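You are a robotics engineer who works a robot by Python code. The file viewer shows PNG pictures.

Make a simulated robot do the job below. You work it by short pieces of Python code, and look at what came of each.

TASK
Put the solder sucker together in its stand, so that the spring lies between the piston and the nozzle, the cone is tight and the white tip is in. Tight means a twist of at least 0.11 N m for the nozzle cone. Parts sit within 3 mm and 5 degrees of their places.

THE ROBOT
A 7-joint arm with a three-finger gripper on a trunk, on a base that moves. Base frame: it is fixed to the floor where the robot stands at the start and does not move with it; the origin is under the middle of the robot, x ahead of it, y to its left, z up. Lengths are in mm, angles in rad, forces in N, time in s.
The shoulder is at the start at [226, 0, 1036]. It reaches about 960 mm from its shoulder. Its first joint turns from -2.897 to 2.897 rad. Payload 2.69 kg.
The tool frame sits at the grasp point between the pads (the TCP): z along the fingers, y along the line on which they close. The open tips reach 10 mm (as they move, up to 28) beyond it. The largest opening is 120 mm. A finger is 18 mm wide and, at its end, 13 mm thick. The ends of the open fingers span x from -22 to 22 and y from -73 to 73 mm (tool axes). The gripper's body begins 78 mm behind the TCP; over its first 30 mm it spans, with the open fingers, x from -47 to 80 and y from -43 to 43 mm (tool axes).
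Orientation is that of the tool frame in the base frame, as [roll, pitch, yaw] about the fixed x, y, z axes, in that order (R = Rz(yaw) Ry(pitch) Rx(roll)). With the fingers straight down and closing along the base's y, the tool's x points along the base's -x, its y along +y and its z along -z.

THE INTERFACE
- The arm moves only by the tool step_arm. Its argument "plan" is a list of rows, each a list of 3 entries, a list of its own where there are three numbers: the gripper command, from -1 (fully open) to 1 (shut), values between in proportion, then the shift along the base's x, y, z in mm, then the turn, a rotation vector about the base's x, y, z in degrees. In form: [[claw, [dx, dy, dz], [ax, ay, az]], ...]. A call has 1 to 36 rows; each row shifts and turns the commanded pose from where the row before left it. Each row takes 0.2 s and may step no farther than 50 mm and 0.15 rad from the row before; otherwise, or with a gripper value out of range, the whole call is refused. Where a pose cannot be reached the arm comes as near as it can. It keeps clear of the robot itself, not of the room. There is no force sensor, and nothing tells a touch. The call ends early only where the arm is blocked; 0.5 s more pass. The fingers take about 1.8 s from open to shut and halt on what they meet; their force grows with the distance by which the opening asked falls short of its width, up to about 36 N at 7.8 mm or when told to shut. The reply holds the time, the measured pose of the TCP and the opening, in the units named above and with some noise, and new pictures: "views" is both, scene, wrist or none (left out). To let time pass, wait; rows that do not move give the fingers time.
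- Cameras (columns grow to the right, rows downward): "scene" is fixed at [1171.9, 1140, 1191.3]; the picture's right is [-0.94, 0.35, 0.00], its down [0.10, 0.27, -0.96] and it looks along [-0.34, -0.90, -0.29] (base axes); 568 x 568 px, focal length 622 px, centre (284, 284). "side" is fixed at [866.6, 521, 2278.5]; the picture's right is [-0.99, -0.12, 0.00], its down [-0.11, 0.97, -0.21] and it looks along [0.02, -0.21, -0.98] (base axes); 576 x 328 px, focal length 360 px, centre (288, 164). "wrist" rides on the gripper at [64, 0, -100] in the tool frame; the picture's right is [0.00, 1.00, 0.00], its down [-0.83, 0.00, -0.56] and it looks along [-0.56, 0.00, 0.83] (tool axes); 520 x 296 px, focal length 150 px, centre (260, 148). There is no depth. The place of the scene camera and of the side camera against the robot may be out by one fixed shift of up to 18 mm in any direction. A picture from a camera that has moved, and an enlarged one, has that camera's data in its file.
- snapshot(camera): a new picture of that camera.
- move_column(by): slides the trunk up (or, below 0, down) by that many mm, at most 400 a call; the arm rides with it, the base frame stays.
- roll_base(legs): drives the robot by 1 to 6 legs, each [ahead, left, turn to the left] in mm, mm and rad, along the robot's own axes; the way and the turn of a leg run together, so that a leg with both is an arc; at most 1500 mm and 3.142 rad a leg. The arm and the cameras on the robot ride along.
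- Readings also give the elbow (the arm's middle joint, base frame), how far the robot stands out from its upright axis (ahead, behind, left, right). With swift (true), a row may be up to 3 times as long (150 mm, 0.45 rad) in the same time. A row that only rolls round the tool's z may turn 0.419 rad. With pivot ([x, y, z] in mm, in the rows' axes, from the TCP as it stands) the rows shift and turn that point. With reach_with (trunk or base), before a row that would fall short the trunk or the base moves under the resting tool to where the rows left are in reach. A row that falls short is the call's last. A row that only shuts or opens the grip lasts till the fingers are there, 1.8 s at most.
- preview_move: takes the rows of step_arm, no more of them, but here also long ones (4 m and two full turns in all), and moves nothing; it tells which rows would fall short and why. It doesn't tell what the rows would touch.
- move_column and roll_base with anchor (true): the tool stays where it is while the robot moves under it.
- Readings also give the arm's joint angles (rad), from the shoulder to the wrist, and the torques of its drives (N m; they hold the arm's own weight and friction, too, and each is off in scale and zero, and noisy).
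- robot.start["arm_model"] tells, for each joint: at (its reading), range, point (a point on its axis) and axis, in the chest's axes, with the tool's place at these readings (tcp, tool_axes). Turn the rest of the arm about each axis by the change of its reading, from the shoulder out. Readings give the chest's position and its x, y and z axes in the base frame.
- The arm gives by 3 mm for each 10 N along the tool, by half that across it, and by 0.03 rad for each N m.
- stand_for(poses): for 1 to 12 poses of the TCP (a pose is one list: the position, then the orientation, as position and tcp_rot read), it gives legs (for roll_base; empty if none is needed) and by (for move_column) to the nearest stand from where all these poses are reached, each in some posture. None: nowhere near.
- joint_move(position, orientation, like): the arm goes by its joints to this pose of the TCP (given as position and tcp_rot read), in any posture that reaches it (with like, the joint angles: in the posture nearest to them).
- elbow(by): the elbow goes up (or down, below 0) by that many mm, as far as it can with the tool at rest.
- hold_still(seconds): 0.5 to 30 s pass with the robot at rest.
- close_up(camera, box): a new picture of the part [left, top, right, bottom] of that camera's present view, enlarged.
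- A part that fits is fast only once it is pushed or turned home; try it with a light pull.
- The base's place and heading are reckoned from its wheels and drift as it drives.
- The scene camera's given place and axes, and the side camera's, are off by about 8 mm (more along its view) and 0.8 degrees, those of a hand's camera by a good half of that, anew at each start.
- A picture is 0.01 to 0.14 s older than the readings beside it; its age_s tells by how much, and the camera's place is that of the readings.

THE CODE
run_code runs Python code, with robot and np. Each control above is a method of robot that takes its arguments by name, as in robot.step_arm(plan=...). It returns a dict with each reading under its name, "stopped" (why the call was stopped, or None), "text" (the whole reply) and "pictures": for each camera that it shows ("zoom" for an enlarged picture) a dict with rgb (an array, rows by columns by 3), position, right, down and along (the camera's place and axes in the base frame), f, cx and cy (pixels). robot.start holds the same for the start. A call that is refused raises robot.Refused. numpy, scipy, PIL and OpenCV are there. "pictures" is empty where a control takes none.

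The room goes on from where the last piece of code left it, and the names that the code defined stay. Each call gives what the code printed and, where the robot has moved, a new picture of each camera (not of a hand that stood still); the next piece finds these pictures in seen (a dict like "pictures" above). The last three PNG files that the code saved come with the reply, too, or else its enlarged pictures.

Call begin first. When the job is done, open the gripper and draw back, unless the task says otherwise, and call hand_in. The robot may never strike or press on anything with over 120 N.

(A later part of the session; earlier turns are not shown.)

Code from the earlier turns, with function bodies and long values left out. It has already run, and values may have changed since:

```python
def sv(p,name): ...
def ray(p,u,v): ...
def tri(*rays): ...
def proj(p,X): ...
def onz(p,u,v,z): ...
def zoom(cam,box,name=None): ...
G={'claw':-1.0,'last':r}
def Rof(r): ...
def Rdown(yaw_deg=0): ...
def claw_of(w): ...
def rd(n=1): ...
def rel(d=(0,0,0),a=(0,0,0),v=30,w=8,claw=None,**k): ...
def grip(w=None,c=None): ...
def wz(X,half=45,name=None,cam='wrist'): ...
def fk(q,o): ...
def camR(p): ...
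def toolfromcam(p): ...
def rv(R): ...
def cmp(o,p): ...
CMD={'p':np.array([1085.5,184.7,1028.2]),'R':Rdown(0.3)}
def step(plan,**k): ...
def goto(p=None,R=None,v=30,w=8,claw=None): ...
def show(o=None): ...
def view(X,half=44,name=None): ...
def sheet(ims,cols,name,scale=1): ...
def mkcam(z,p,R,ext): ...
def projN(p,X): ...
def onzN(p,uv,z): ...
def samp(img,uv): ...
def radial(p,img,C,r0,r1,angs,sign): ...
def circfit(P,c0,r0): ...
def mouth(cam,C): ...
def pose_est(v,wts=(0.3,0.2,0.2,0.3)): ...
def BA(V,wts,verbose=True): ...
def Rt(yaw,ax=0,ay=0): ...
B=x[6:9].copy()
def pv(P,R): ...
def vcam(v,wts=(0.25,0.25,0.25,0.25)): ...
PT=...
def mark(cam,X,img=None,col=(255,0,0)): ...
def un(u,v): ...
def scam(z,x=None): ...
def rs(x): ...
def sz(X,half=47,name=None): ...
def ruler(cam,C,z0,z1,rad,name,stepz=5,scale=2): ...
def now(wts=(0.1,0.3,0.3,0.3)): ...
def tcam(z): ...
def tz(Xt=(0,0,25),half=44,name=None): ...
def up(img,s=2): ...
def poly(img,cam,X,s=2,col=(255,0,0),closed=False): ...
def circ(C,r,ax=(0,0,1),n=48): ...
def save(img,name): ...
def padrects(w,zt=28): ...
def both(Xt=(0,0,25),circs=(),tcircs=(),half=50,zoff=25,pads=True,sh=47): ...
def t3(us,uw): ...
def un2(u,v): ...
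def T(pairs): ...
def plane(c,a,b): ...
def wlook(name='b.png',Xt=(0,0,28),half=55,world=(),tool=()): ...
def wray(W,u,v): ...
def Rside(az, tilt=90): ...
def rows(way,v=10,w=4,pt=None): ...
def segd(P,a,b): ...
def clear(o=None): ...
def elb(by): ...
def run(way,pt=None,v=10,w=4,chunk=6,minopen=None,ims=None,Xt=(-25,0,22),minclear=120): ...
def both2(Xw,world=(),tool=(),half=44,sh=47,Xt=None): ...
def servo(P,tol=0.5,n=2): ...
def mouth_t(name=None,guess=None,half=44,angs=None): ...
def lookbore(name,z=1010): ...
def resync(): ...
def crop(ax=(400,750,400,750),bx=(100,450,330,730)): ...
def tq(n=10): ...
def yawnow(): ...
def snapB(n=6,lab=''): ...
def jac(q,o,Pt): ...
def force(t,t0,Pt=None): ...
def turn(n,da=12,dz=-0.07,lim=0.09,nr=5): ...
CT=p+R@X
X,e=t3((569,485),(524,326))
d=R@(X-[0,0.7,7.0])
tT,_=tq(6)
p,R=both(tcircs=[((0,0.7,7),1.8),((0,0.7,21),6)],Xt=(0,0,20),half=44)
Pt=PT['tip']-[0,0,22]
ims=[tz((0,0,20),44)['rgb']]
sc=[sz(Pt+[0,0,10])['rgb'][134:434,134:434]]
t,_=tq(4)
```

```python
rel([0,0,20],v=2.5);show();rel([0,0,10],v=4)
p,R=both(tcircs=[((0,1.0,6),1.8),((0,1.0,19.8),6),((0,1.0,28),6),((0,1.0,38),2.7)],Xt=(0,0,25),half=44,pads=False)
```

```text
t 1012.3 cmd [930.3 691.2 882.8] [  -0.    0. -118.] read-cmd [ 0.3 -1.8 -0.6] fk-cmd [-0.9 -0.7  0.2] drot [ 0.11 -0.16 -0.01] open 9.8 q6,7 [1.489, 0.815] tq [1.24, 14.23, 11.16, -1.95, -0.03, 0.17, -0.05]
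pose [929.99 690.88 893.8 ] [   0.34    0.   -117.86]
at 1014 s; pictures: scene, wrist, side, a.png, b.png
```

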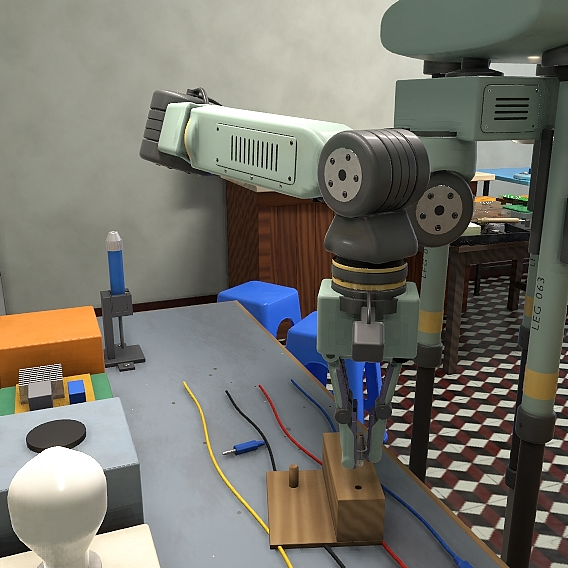

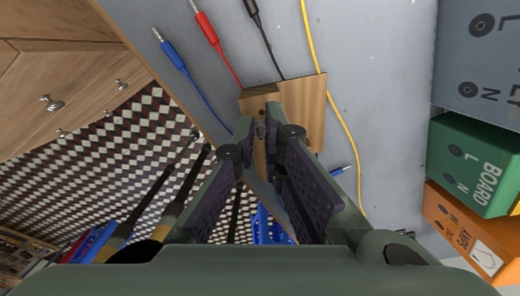

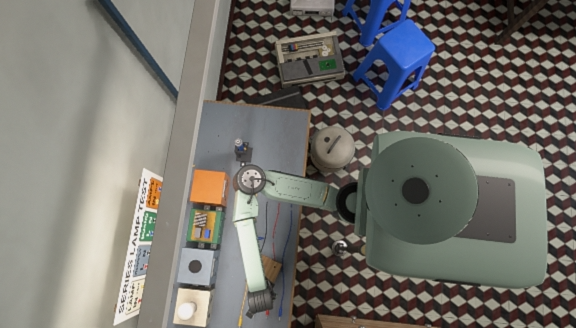

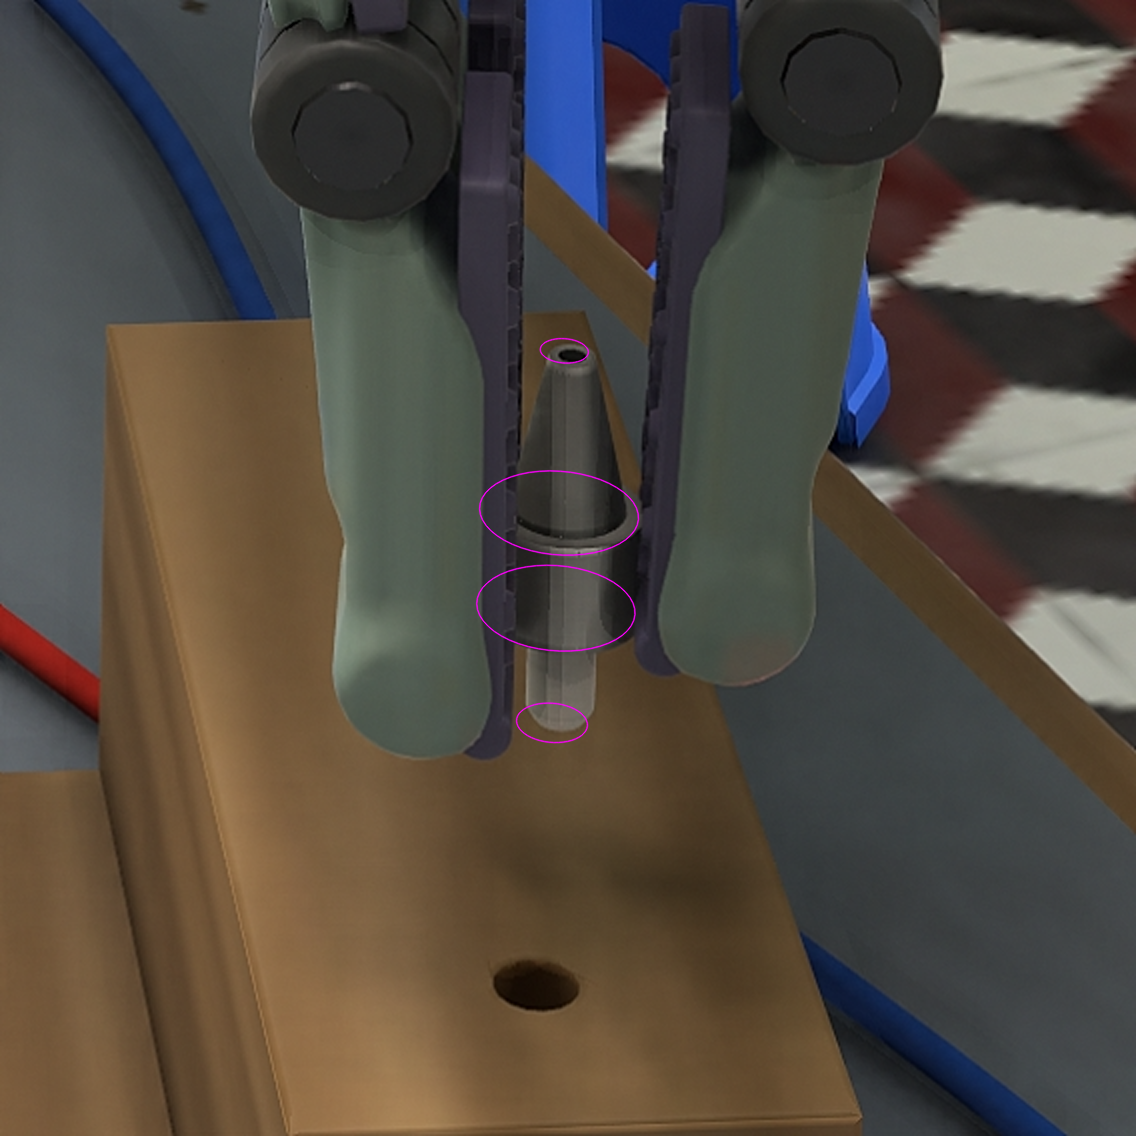

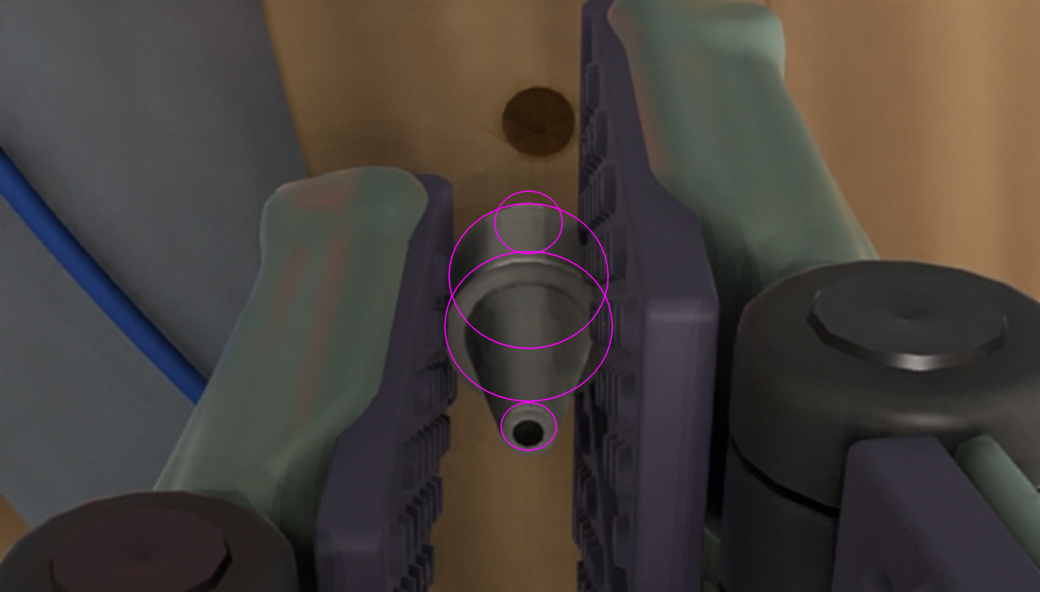

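```python
resync();ims=[]
way=[([935,600,893],Rdown(-116)),([990,500,900],Rdown(-108)),([1020,230,925],Rdown(-94.5)),([1020,200,1042],Rdown(-94.5)),([CT[0]-1,CT[1],1042],Rdown(-94.5))]
ok=run(way,None,v=6,w=1.5,chunk=12,minopen=8.5,ims=ims,Xt=(0,0,25))
sheet(ims,4,'c.png',0.6)
p,R=now();zt=p[2]-CT[2]
TTL=[circ((-0.3,1.0,5.8),1.8),circ((-0.3,1.0,27.8),6),circ((-0.3,1.0,37.5),2.65)]
p,R=both2(CT+[0,0,8],world=[circ(CT,3.8),circ(CT,6.4)],tool=TTL)
```

```text
[934. 623. 893.] elbow [996.2, 268.9, 1139.6] clear 223 open 9.8 q [0.401, 1.85, -1.431, 2.231, -1.269, 1.508, 0.735] trunk 0.0
[957. 560. 896.] elbow [969.2, 196.6, 1123.9] clear 205 open 9.8 q [0.614, 1.803, -1.379, 2.295, -1.272, 1.555, 0.534] trunk 0.0
[990. 500. 900.] elbow [937.1, 137.2, 1110.6] clear 213 open 9.8 q [0.798, 1.761, -1.347, 2.285, -1.285, 1.609, 0.26] trunk 0.0
[998. 430. 907.] elbow [882.5, 84.6, 1096.4] clear 228 open 9.8 q [1.007, 1.717, -1.306, 2.314, -1.285, 1.662, 0.021] trunk 0.0
[1006.  359.  913.] elbow [824.9, 47.6, 1102.0] clear 238 open 9.8 q [1.21, 1.719, -1.292, 2.3, -1.274, 1.67, -0.244] trunk 0.0
[1013.  289.  920.] elbow [767.3, 26.0, 1103.3] clear 228 open 9.8 q [1.384, 1.744, -1.293, 2.236, -1.26, 1.674, -0.545] trunk 0.0
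[1020.  227.  936.] elbow [731.4, 18.7, 1110.5] clear 222 open 9.8 q [1.487, 1.756, -1.283, 2.14, -1.257, 1.71, -0.789] trunk 0.0
[1020.  210. 1003.] elbow [717.2, 33.5, 1157.8] clear 284 open 9.8 q [1.517, 1.881, -1.194, 2.03, -1.117, 1.752, -0.878] trunk 0.0
[1048.  190. 1042.] elbow [734.7, 38.7, 1172.6] clear 311 open 9.8 q [1.463, 1.922, -1.176, 1.861, -1.108, 1.82, -0.962] trunk 0.0
[1092.  174. 1042.] elbow [774.5, 49.1, 1172.2] clear 299 open 9.8 q [1.354, 1.925, -1.244, 1.698, -1.166, 1.827, -1.037] trunk 0.0
pose [1094.83  172.52 1041.4 ] [  0.08  -0.18 -94.26]
at 1041 s; pictures: scene, wrist, side, c.png, a.png, b.png
```

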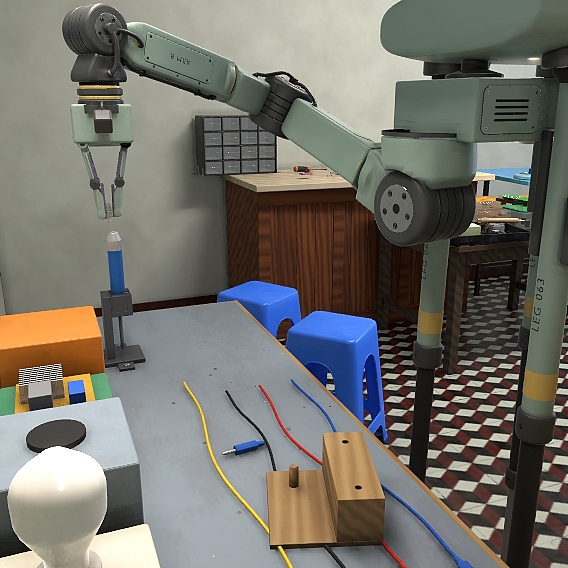

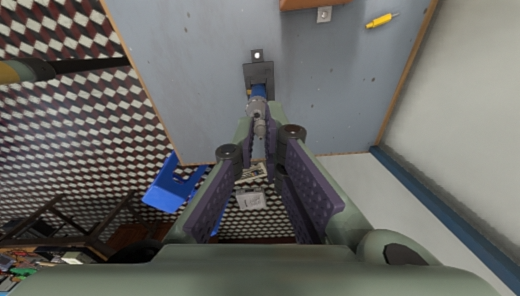

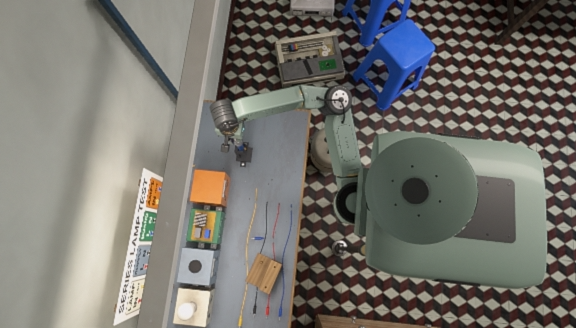

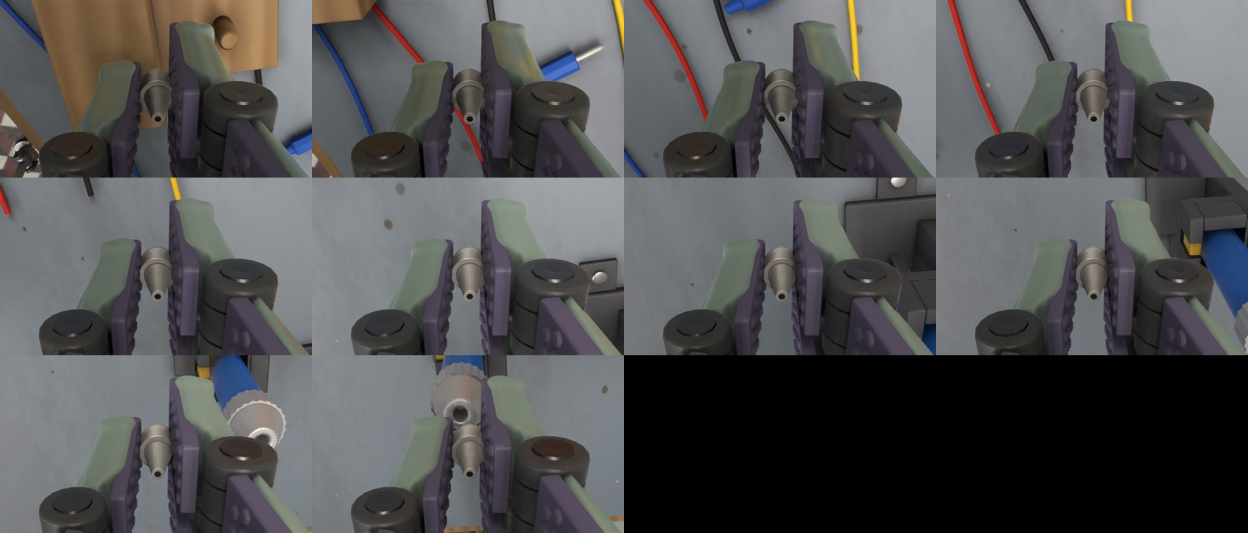

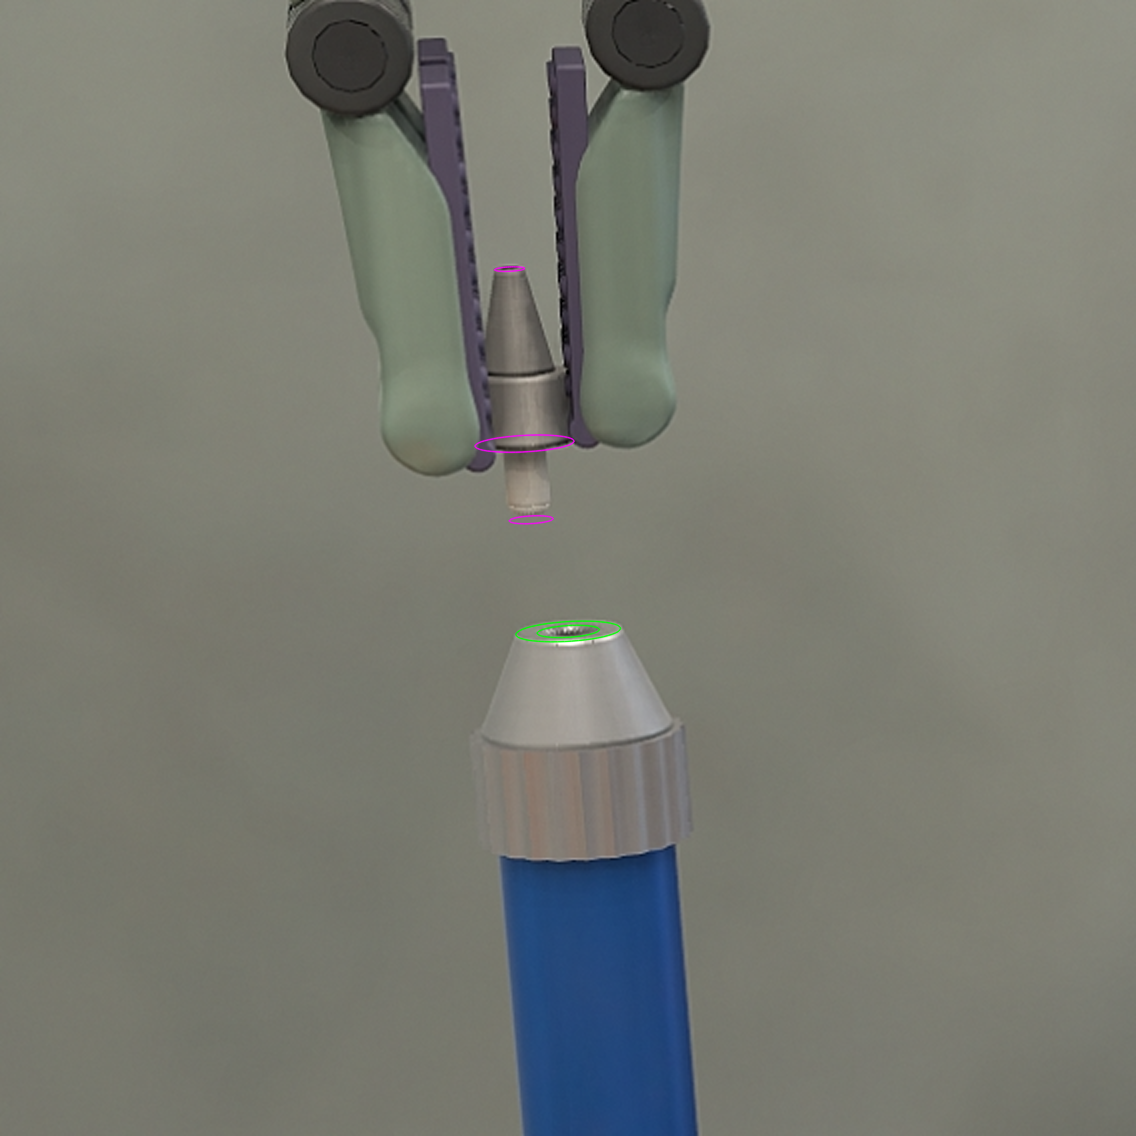

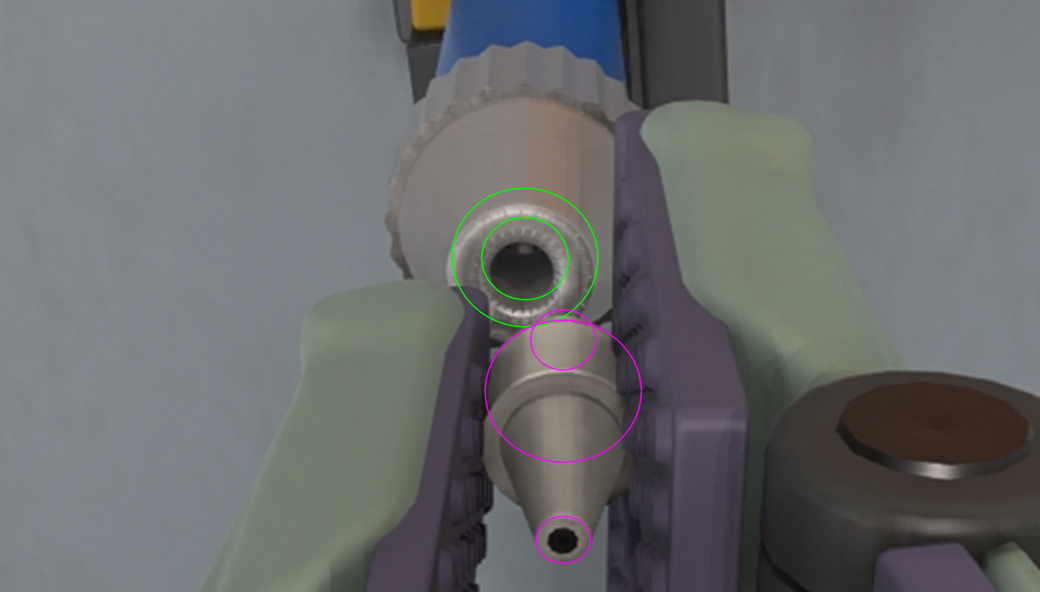

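```python
X,e=t3((569,632),(521,273));print(X,e)
d=R@(X-[-0.3,1.0,44.5]);print(d);rel(d,v=2)
p,R=now();zt=p[2]-CT[2]
p,R=both2(CT+[0,0,4],tool=[circ((-0.3,1.0,zt),3.8),circ((-0.3,1.0,zt+1),2.8),circ((-0.3,1.0,36.5),2.65)],Xt=(0,0,40));crop()
```

```text
[-0.57393462 -2.58876103 52.23136311] [0.1, 0.1]
[-3.57772753 -0.01609685 -7.74130661]
pose [1091.11  172.43 1034.53] [  0.13  -0.2  -94.24]
at 1043 s; pictures: scene, wrist, side, a.png, b.png
```

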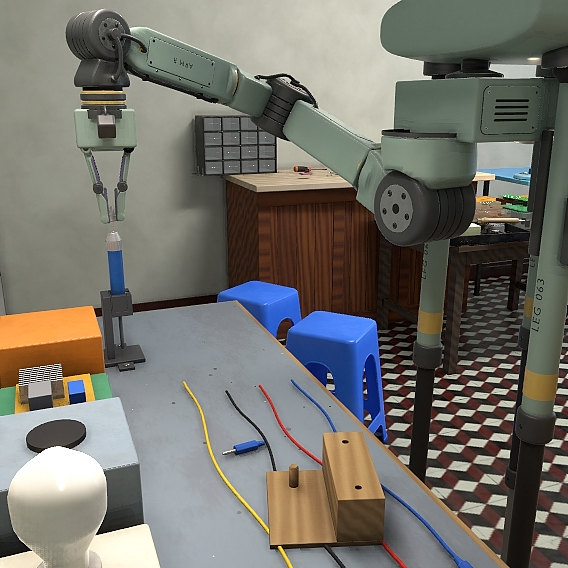

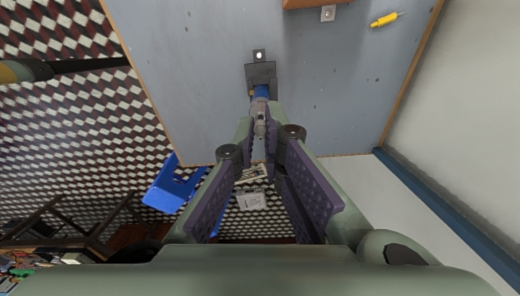

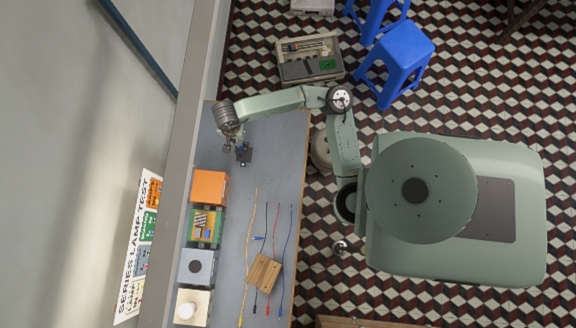

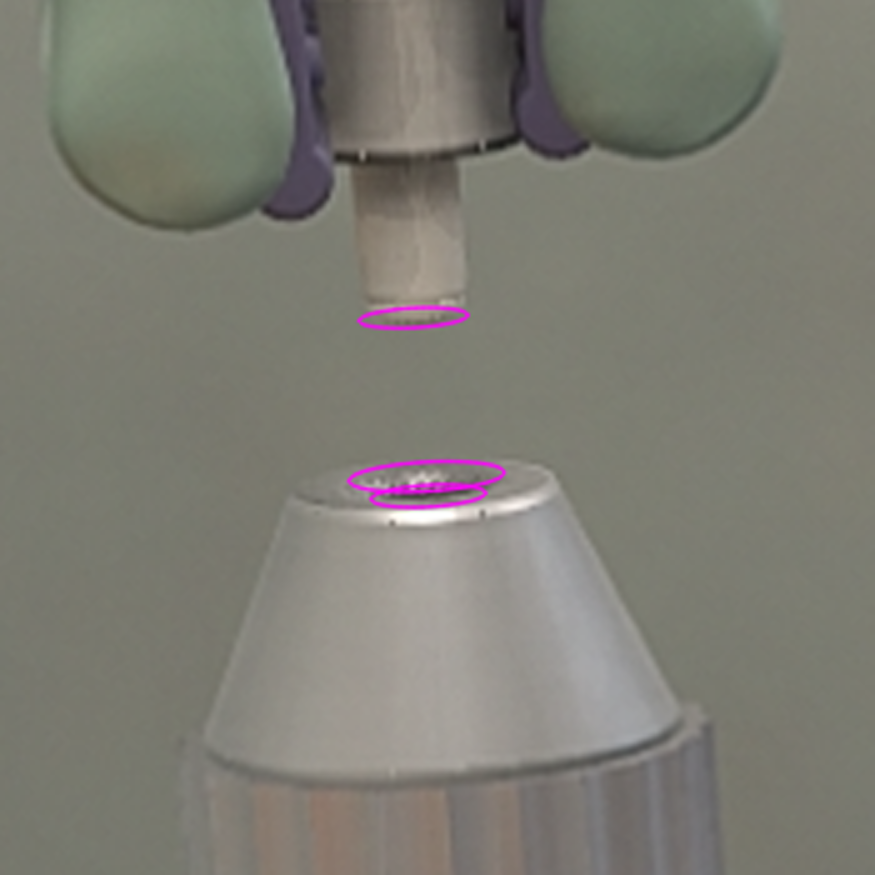

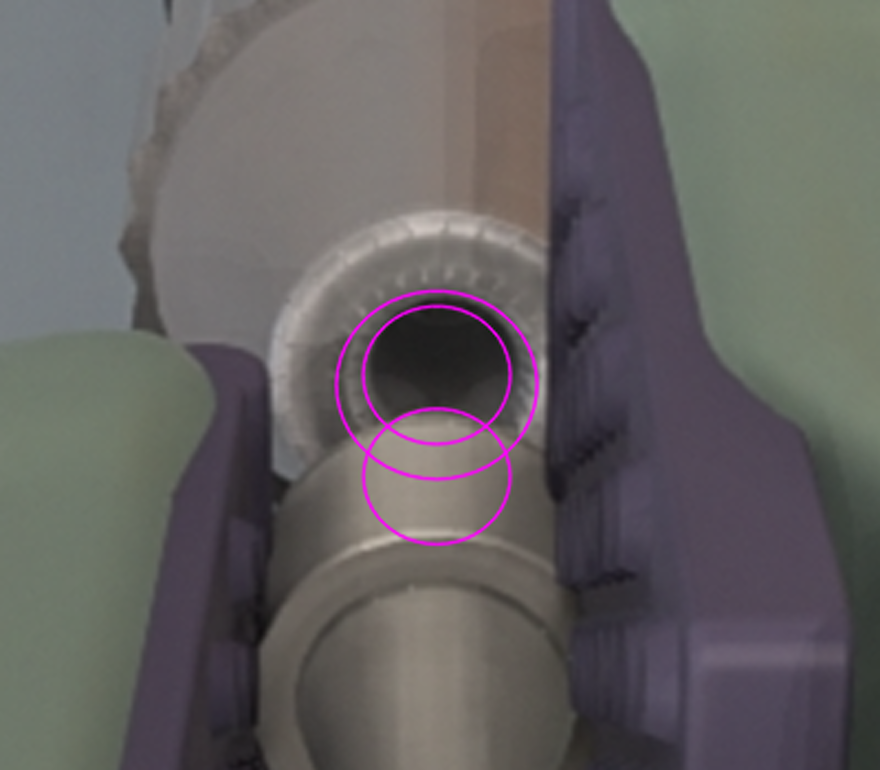

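```python
ims=[]
def snapT(n=5,base=None):
    t,_=tq(n);p,R=now();c=sz(CT+[0,0,5]);ims.append(up(c['rgb'][195:365,200:370],2))
    F=force(t,t if base is None else base,CT);print('cmd',CMD['p'].round(1),'p',p.round(1),'F',F.round(1),'open',G['last']['opening']);return t,F
d=R@np.array([0.3,0.2,0]);rel([d[0],d[1],-6.8],v=1.5)
tb,_=snapT(8)
for i in range(11):
    rel([0,0,-1.3]);t,F=snapT(4,tb)
    if F[2]<-7: break
sheet(ims,4,'a.png')
```

```text
cmd [1088.4  173.8 1027.5] p [1091.4  173.5 1027.2] F [0. 0. 0.] open 9.8
cmd [1088.4  173.8 1026.2] p [1091.1  173.1 1025.8] F [-0.   0.  -0.1] open 9.8
cmd [1088.4  173.8 1024.9] p [1090.7  172.3 1025. ] F [-0.1 -0.  -0.3] open 9.8
cmd [1088.4  173.8 1023.6] p [1090.8  172.5 1024.4] F [-0.3  0.1 -1.5] open 9.8
cmd [1088.4  173.8 1022.3] p [1090.2  172.9 1023.5] F [-0.3  0.2 -2.4] open 9.8
cmd [1088.4  173.8 1021. ] p [1090.2  173.  1021.6] F [-0.3  0.2 -4.3] open 9.8
cmd [1088.4  173.8 1019.7] p [1090.   173.2 1021.6] F [-0.4  0.2 -6.1] open 9.8
cmd [1088.4  173.8 1018.4] p [1090.7  173.4 1020.8] F [-0.5  0.2 -7.2] open 9.8
at 1061 s; pictures: scene, wrist, side, a.png
```

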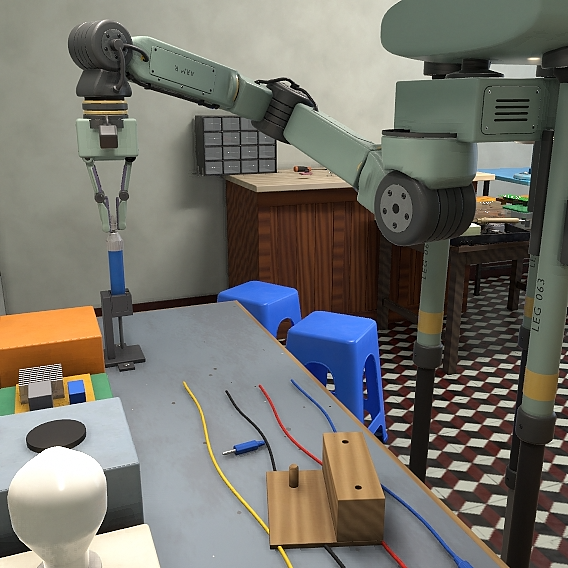

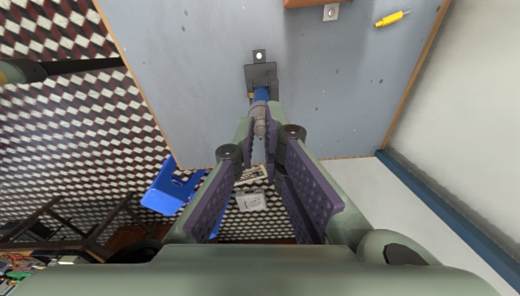

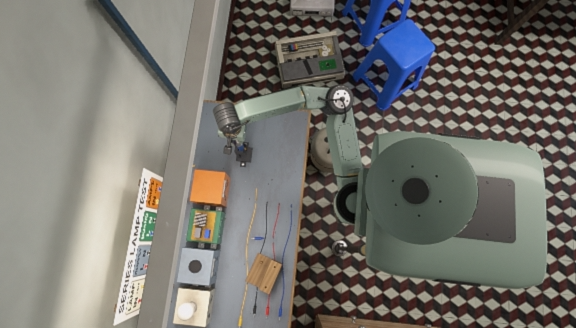

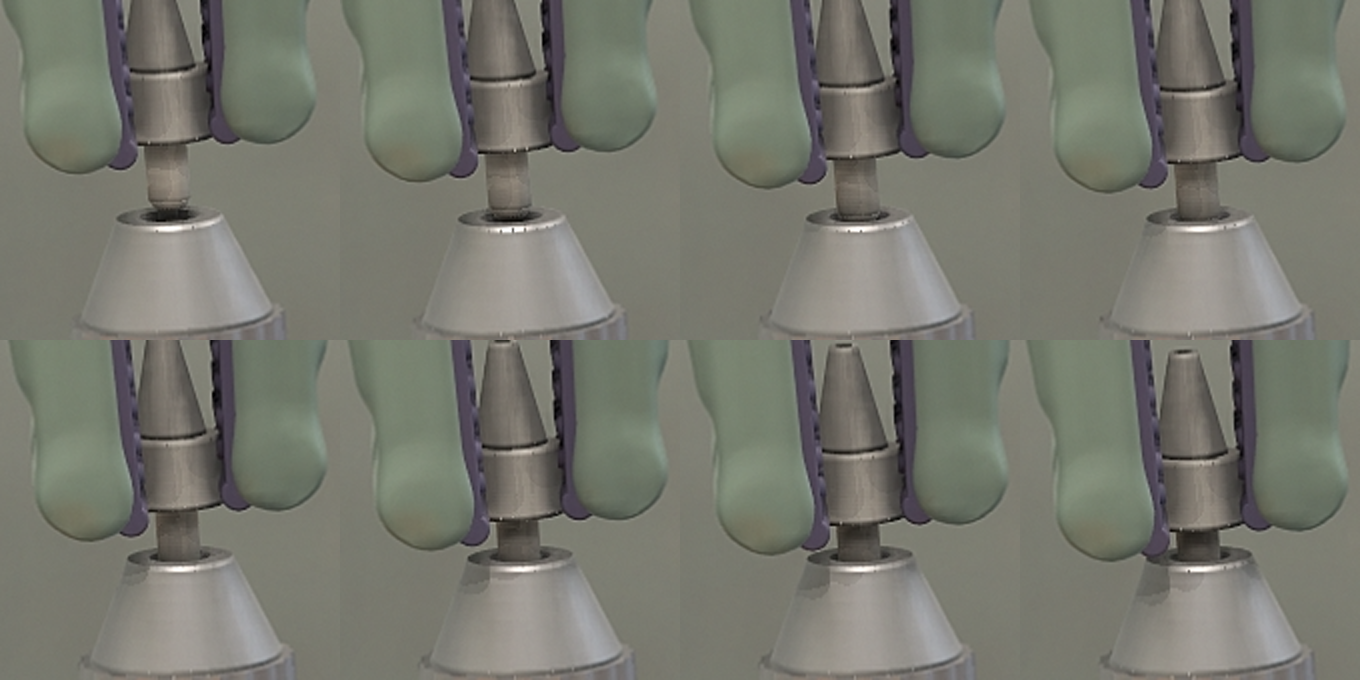

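```python
ims=[]
rel([0.9,0,-1.0]);t,F=snapT(4,tb)
for i in range(7):
    rel([0.1,0,-1.2]);t,F=snapT(4,tb)
    if F[2]<-17: break
sheet(ims,4,'a.png')
```

```text
cmd [1089.3  173.8 1017.4] p [1090.8  172.4 1020. ] F [-0.4  0.4 -7.9] open 9.8
cmd [1089.4  173.8 1016.2] p [1091.5  172.9 1017.6] F [-0.2  0.1 -6. ] open 9.8
cmd [1089.5  173.8 1015. ] p [1091.5  172.8 1017.2] F [-0.   0.1 -6.3] open 9.8
cmd [1089.6  173.8 1013.8] p [1091.6  173.4 1016.2] F [ 0.6  0.1 -8.7] open 9.8
cmd [1089.7  173.8 1012.6] p [1091.9  173.5 1015.7] F [  0.4   1.  -11.5] open 9.8
cmd [1089.8  173.8 1011.4] p [1092.2  173.3 1015.8] F [  0.8   0.4 -11. ] open 9.8
cmd [1089.9  173.8 1010.2] p [1092.2  173.7 1015.8] F [  1.2   0.1 -15.6] open 9.8
cmd [1090.   173.8 1009. ] p [1091.4  173.2 1015.3] F [  1.1   0.3 -17.6] open 9.8
at 1077 s; pictures: scene, wrist, side, a.png
```

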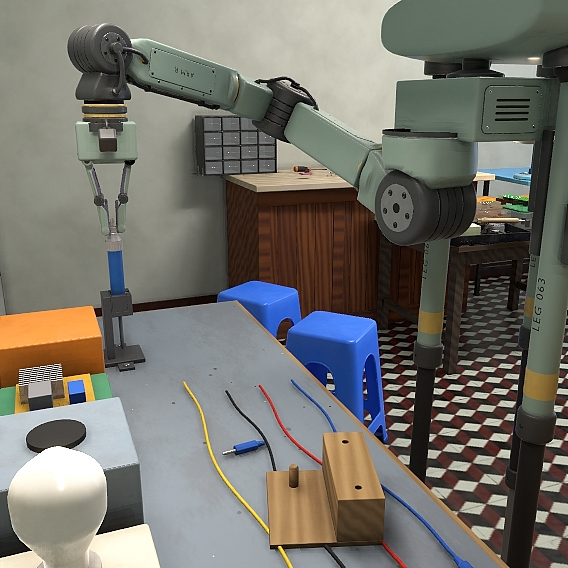

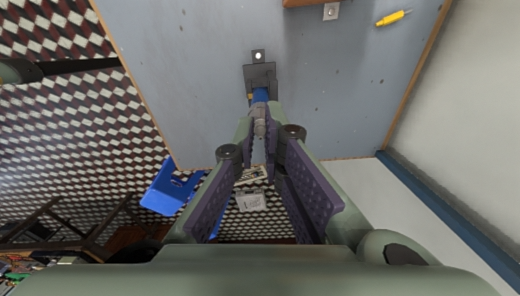

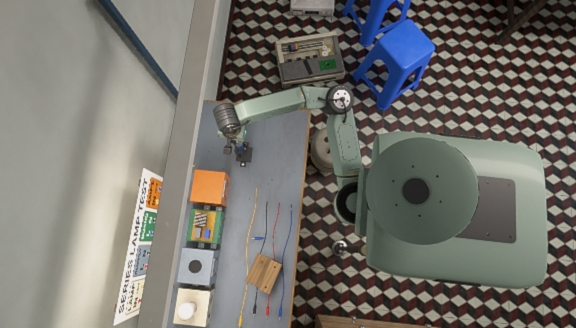

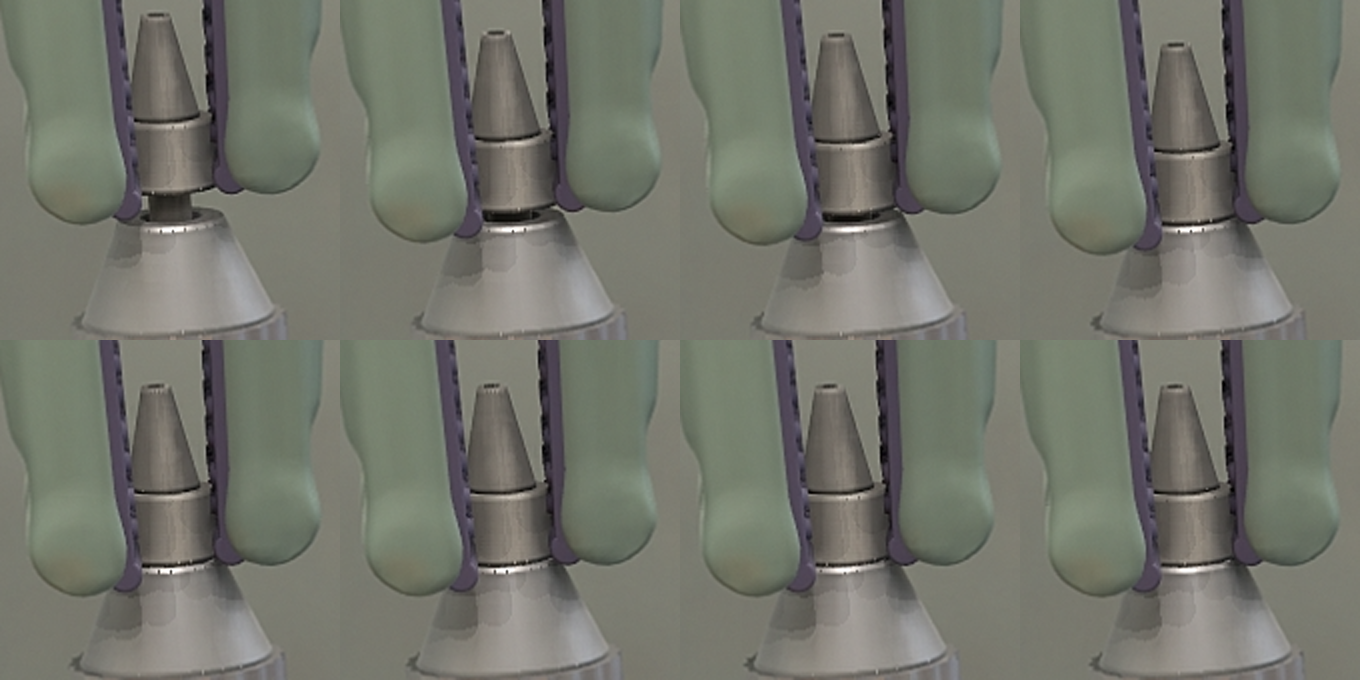

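```python
ims=[]
rel([-0.5,0,4],v=1.5);snapT(4,tb)
rel([0,0,2],v=1);snapT(4,tb)
rel([0,0,1.5],v=1);snapT(4,tb)
rel([0,0,1.2],v=1);snapT(4,tb)
sheet(ims,4,'a.png')
c=sz(B-[0,0,70],75,'c.png')
```

```text
cmd [1089.5  173.8 1013. ] p [1091.6  173.2 1015.6] F [-0.1  0.7 -9.1] open 9.8
cmd [1089.5  173.8 1015. ] p [1091.5  172.8 1016.1] F [-0.2  0.1 -5.2] open 9.8
cmd [1089.5  173.8 1016.5] p [1091.5  172.8 1016.2] F [-0.1 -0.  -3. ] open 9.8
cmd [1089.5  173.8 1017.7] p [1091.8  174.3 1016.6] F [ 0.   0.4 -0.4] open 9.8
at 1086 s; pictures: scene, wrist, side, a.png, c.png
```

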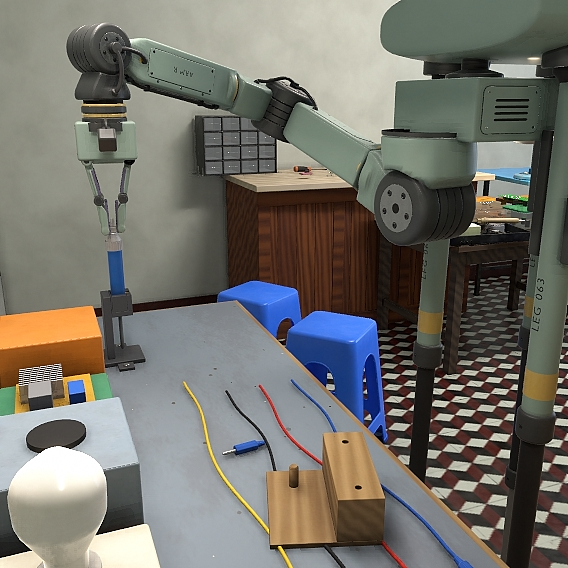

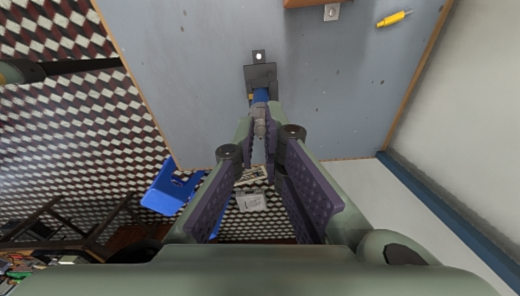

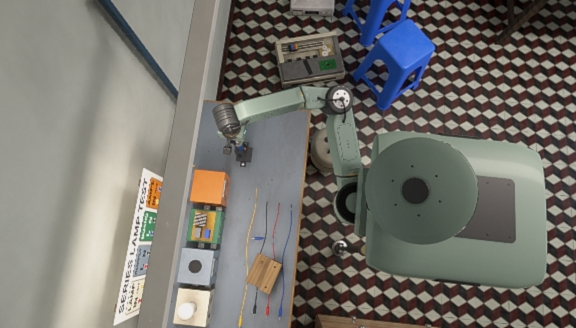

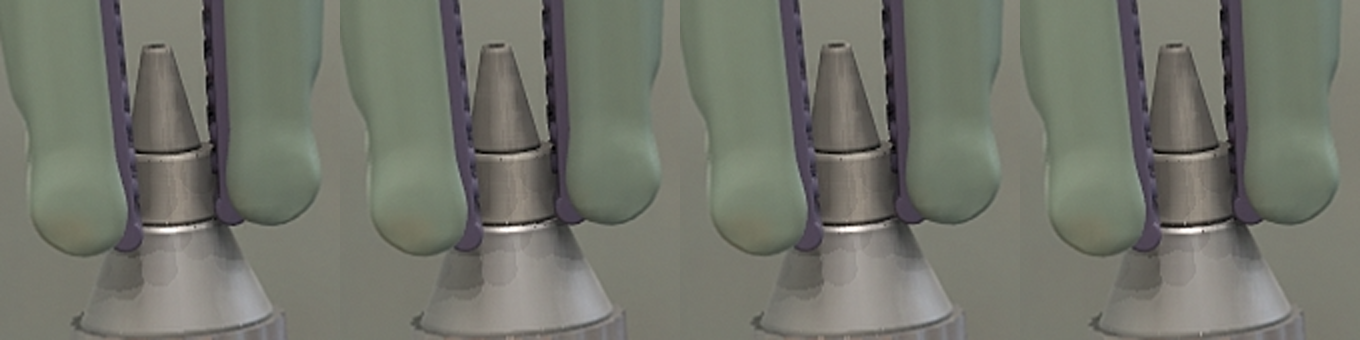

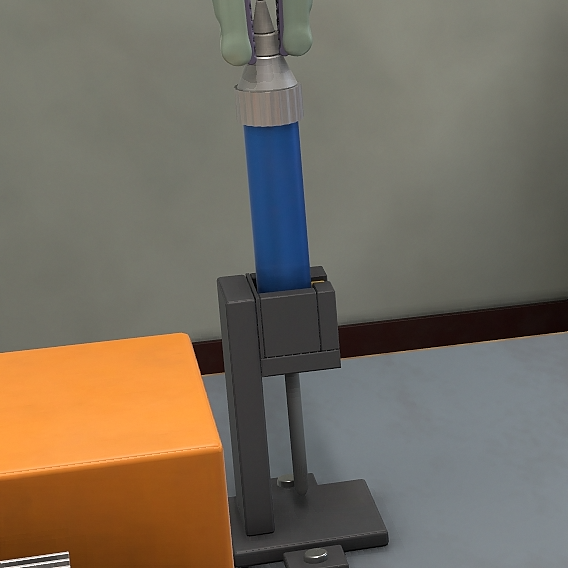

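```python
ims=[]
rel([0,0,2.5],v=0.8);snapT(5,tb)
rel([0,0,-3.8],v=0.8);snapT(5,tb)
rel([0,0,1.0],v=1)
print(grip(30));snapT(2,tb)
rel([0,0,35],v=5);snapT(2,tb)
sheet(ims,4,'b.png')
c=sz(CT+[0,0,0]);img=up(c['rgb'][184:384,184:384],5);save(img,'a.png')
c=sz(B-[0,0,60],85,'c.png')
```

```text
cmd [1089.5  173.8 1020.2] p [1092.6  173.7 1019.2] F [-0.   0.1  0.5] open 9.8
cmd [1089.5  173.8 1016.4] p [1092.1  172.9 1016.3] F [-0.2  0.3 -2.5] open 9.8
30.1
cmd [1089.5  173.8 1017.4] p [1092.1  173.3 1015.5] F [-0.1 -0.2 -0.1] open 30.1
cmd [1089.5  173.8 1052.4] p [1091.9  173.3 1051.1] F [ 0.2 -0.1 -0.6] open 30.1
at 1096 s; pictures: scene, wrist, side, b.png, a.png, c.png
```

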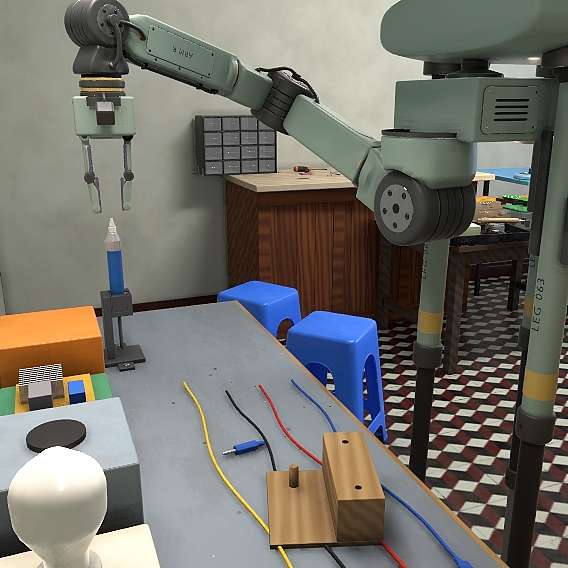

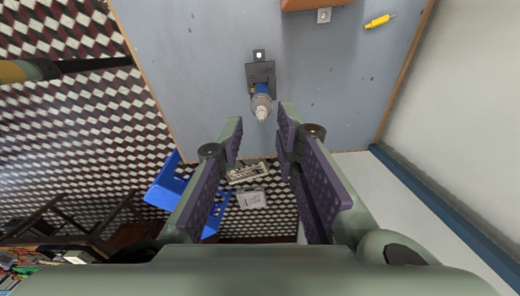

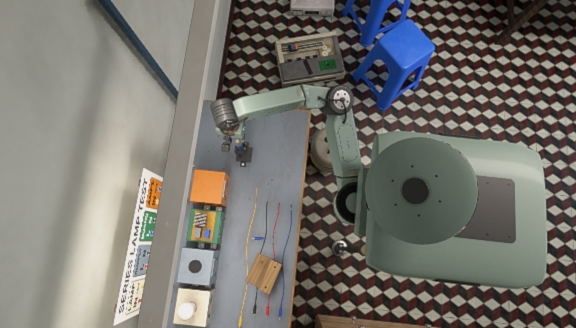

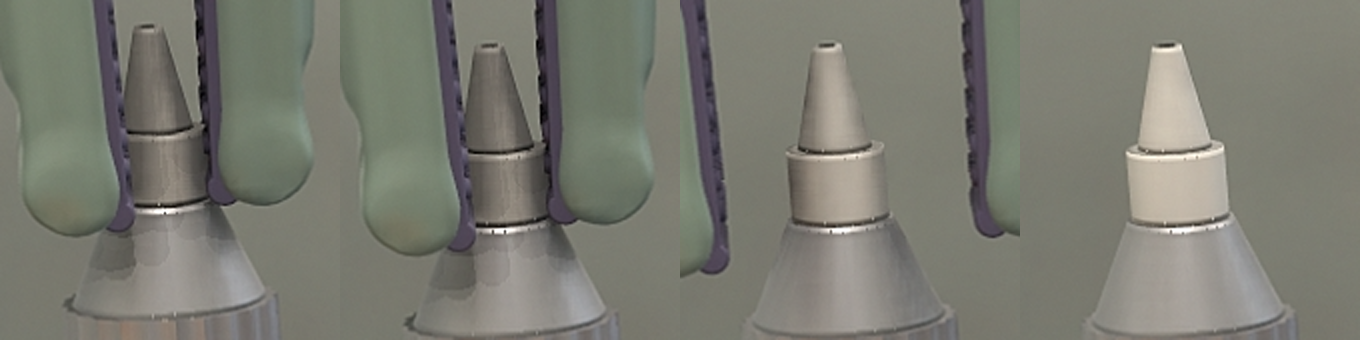

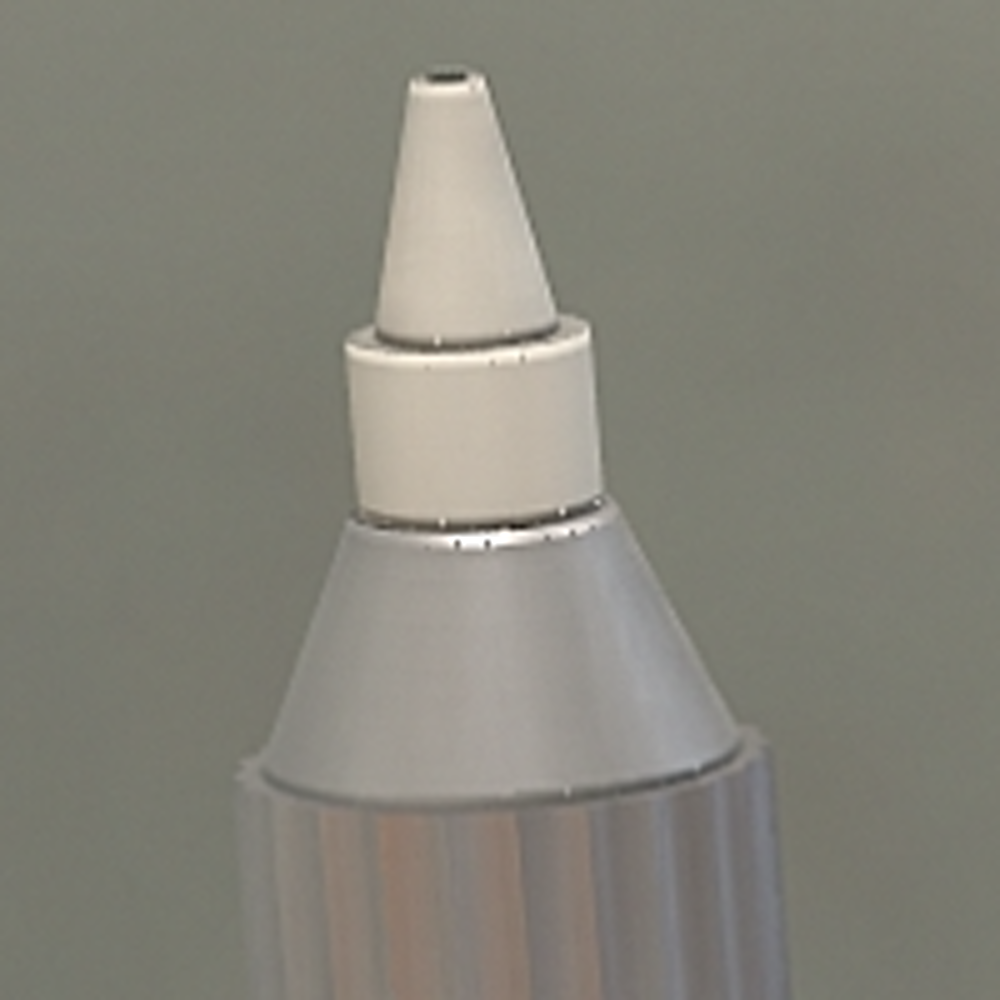

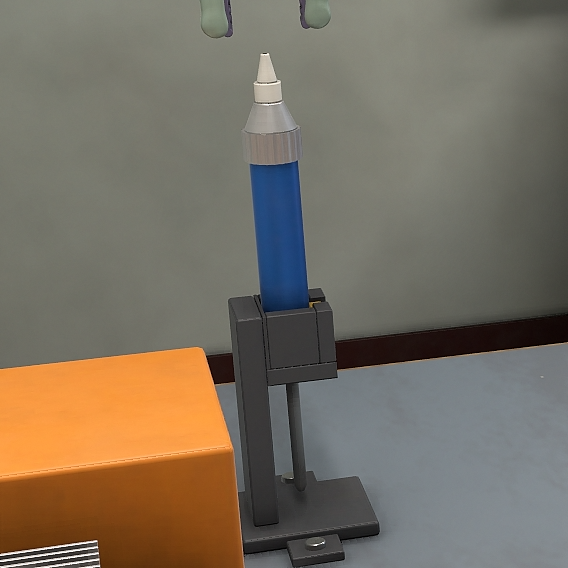

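```python
rel([0,0,25],v=10);print(grip(120));resync()
goto([960,290,1085],Rdown(-40),v=20);G['last']=robot.hold_still(seconds=3);show()
c=sz(B-[0,0,60],85);ruler(c,B,790,1015,14,'a.png',stepz=15)
zoom('side',[196,125,292,180],'b.png');zoom('scene',[250,385,400,565],'c.png')
```

```text
119.7
t 1104.4 cmd [ 960.  290. 1085.] [ -0.   0. -40.] read-cmd [ 0.6 -1.2 -1.6] fk-cmd [0.3 0.5 0.1] drot [-0.03  0.02 -0.2 ] open 119.7 q6,7 [1.913, -1.524] tq [1.01, 11.33, 8.51, -4.38, -0.06, -0.03, -0.1]
at 1104 s; pictures: scene, wrist, side, a.png, b.png, c.png
```

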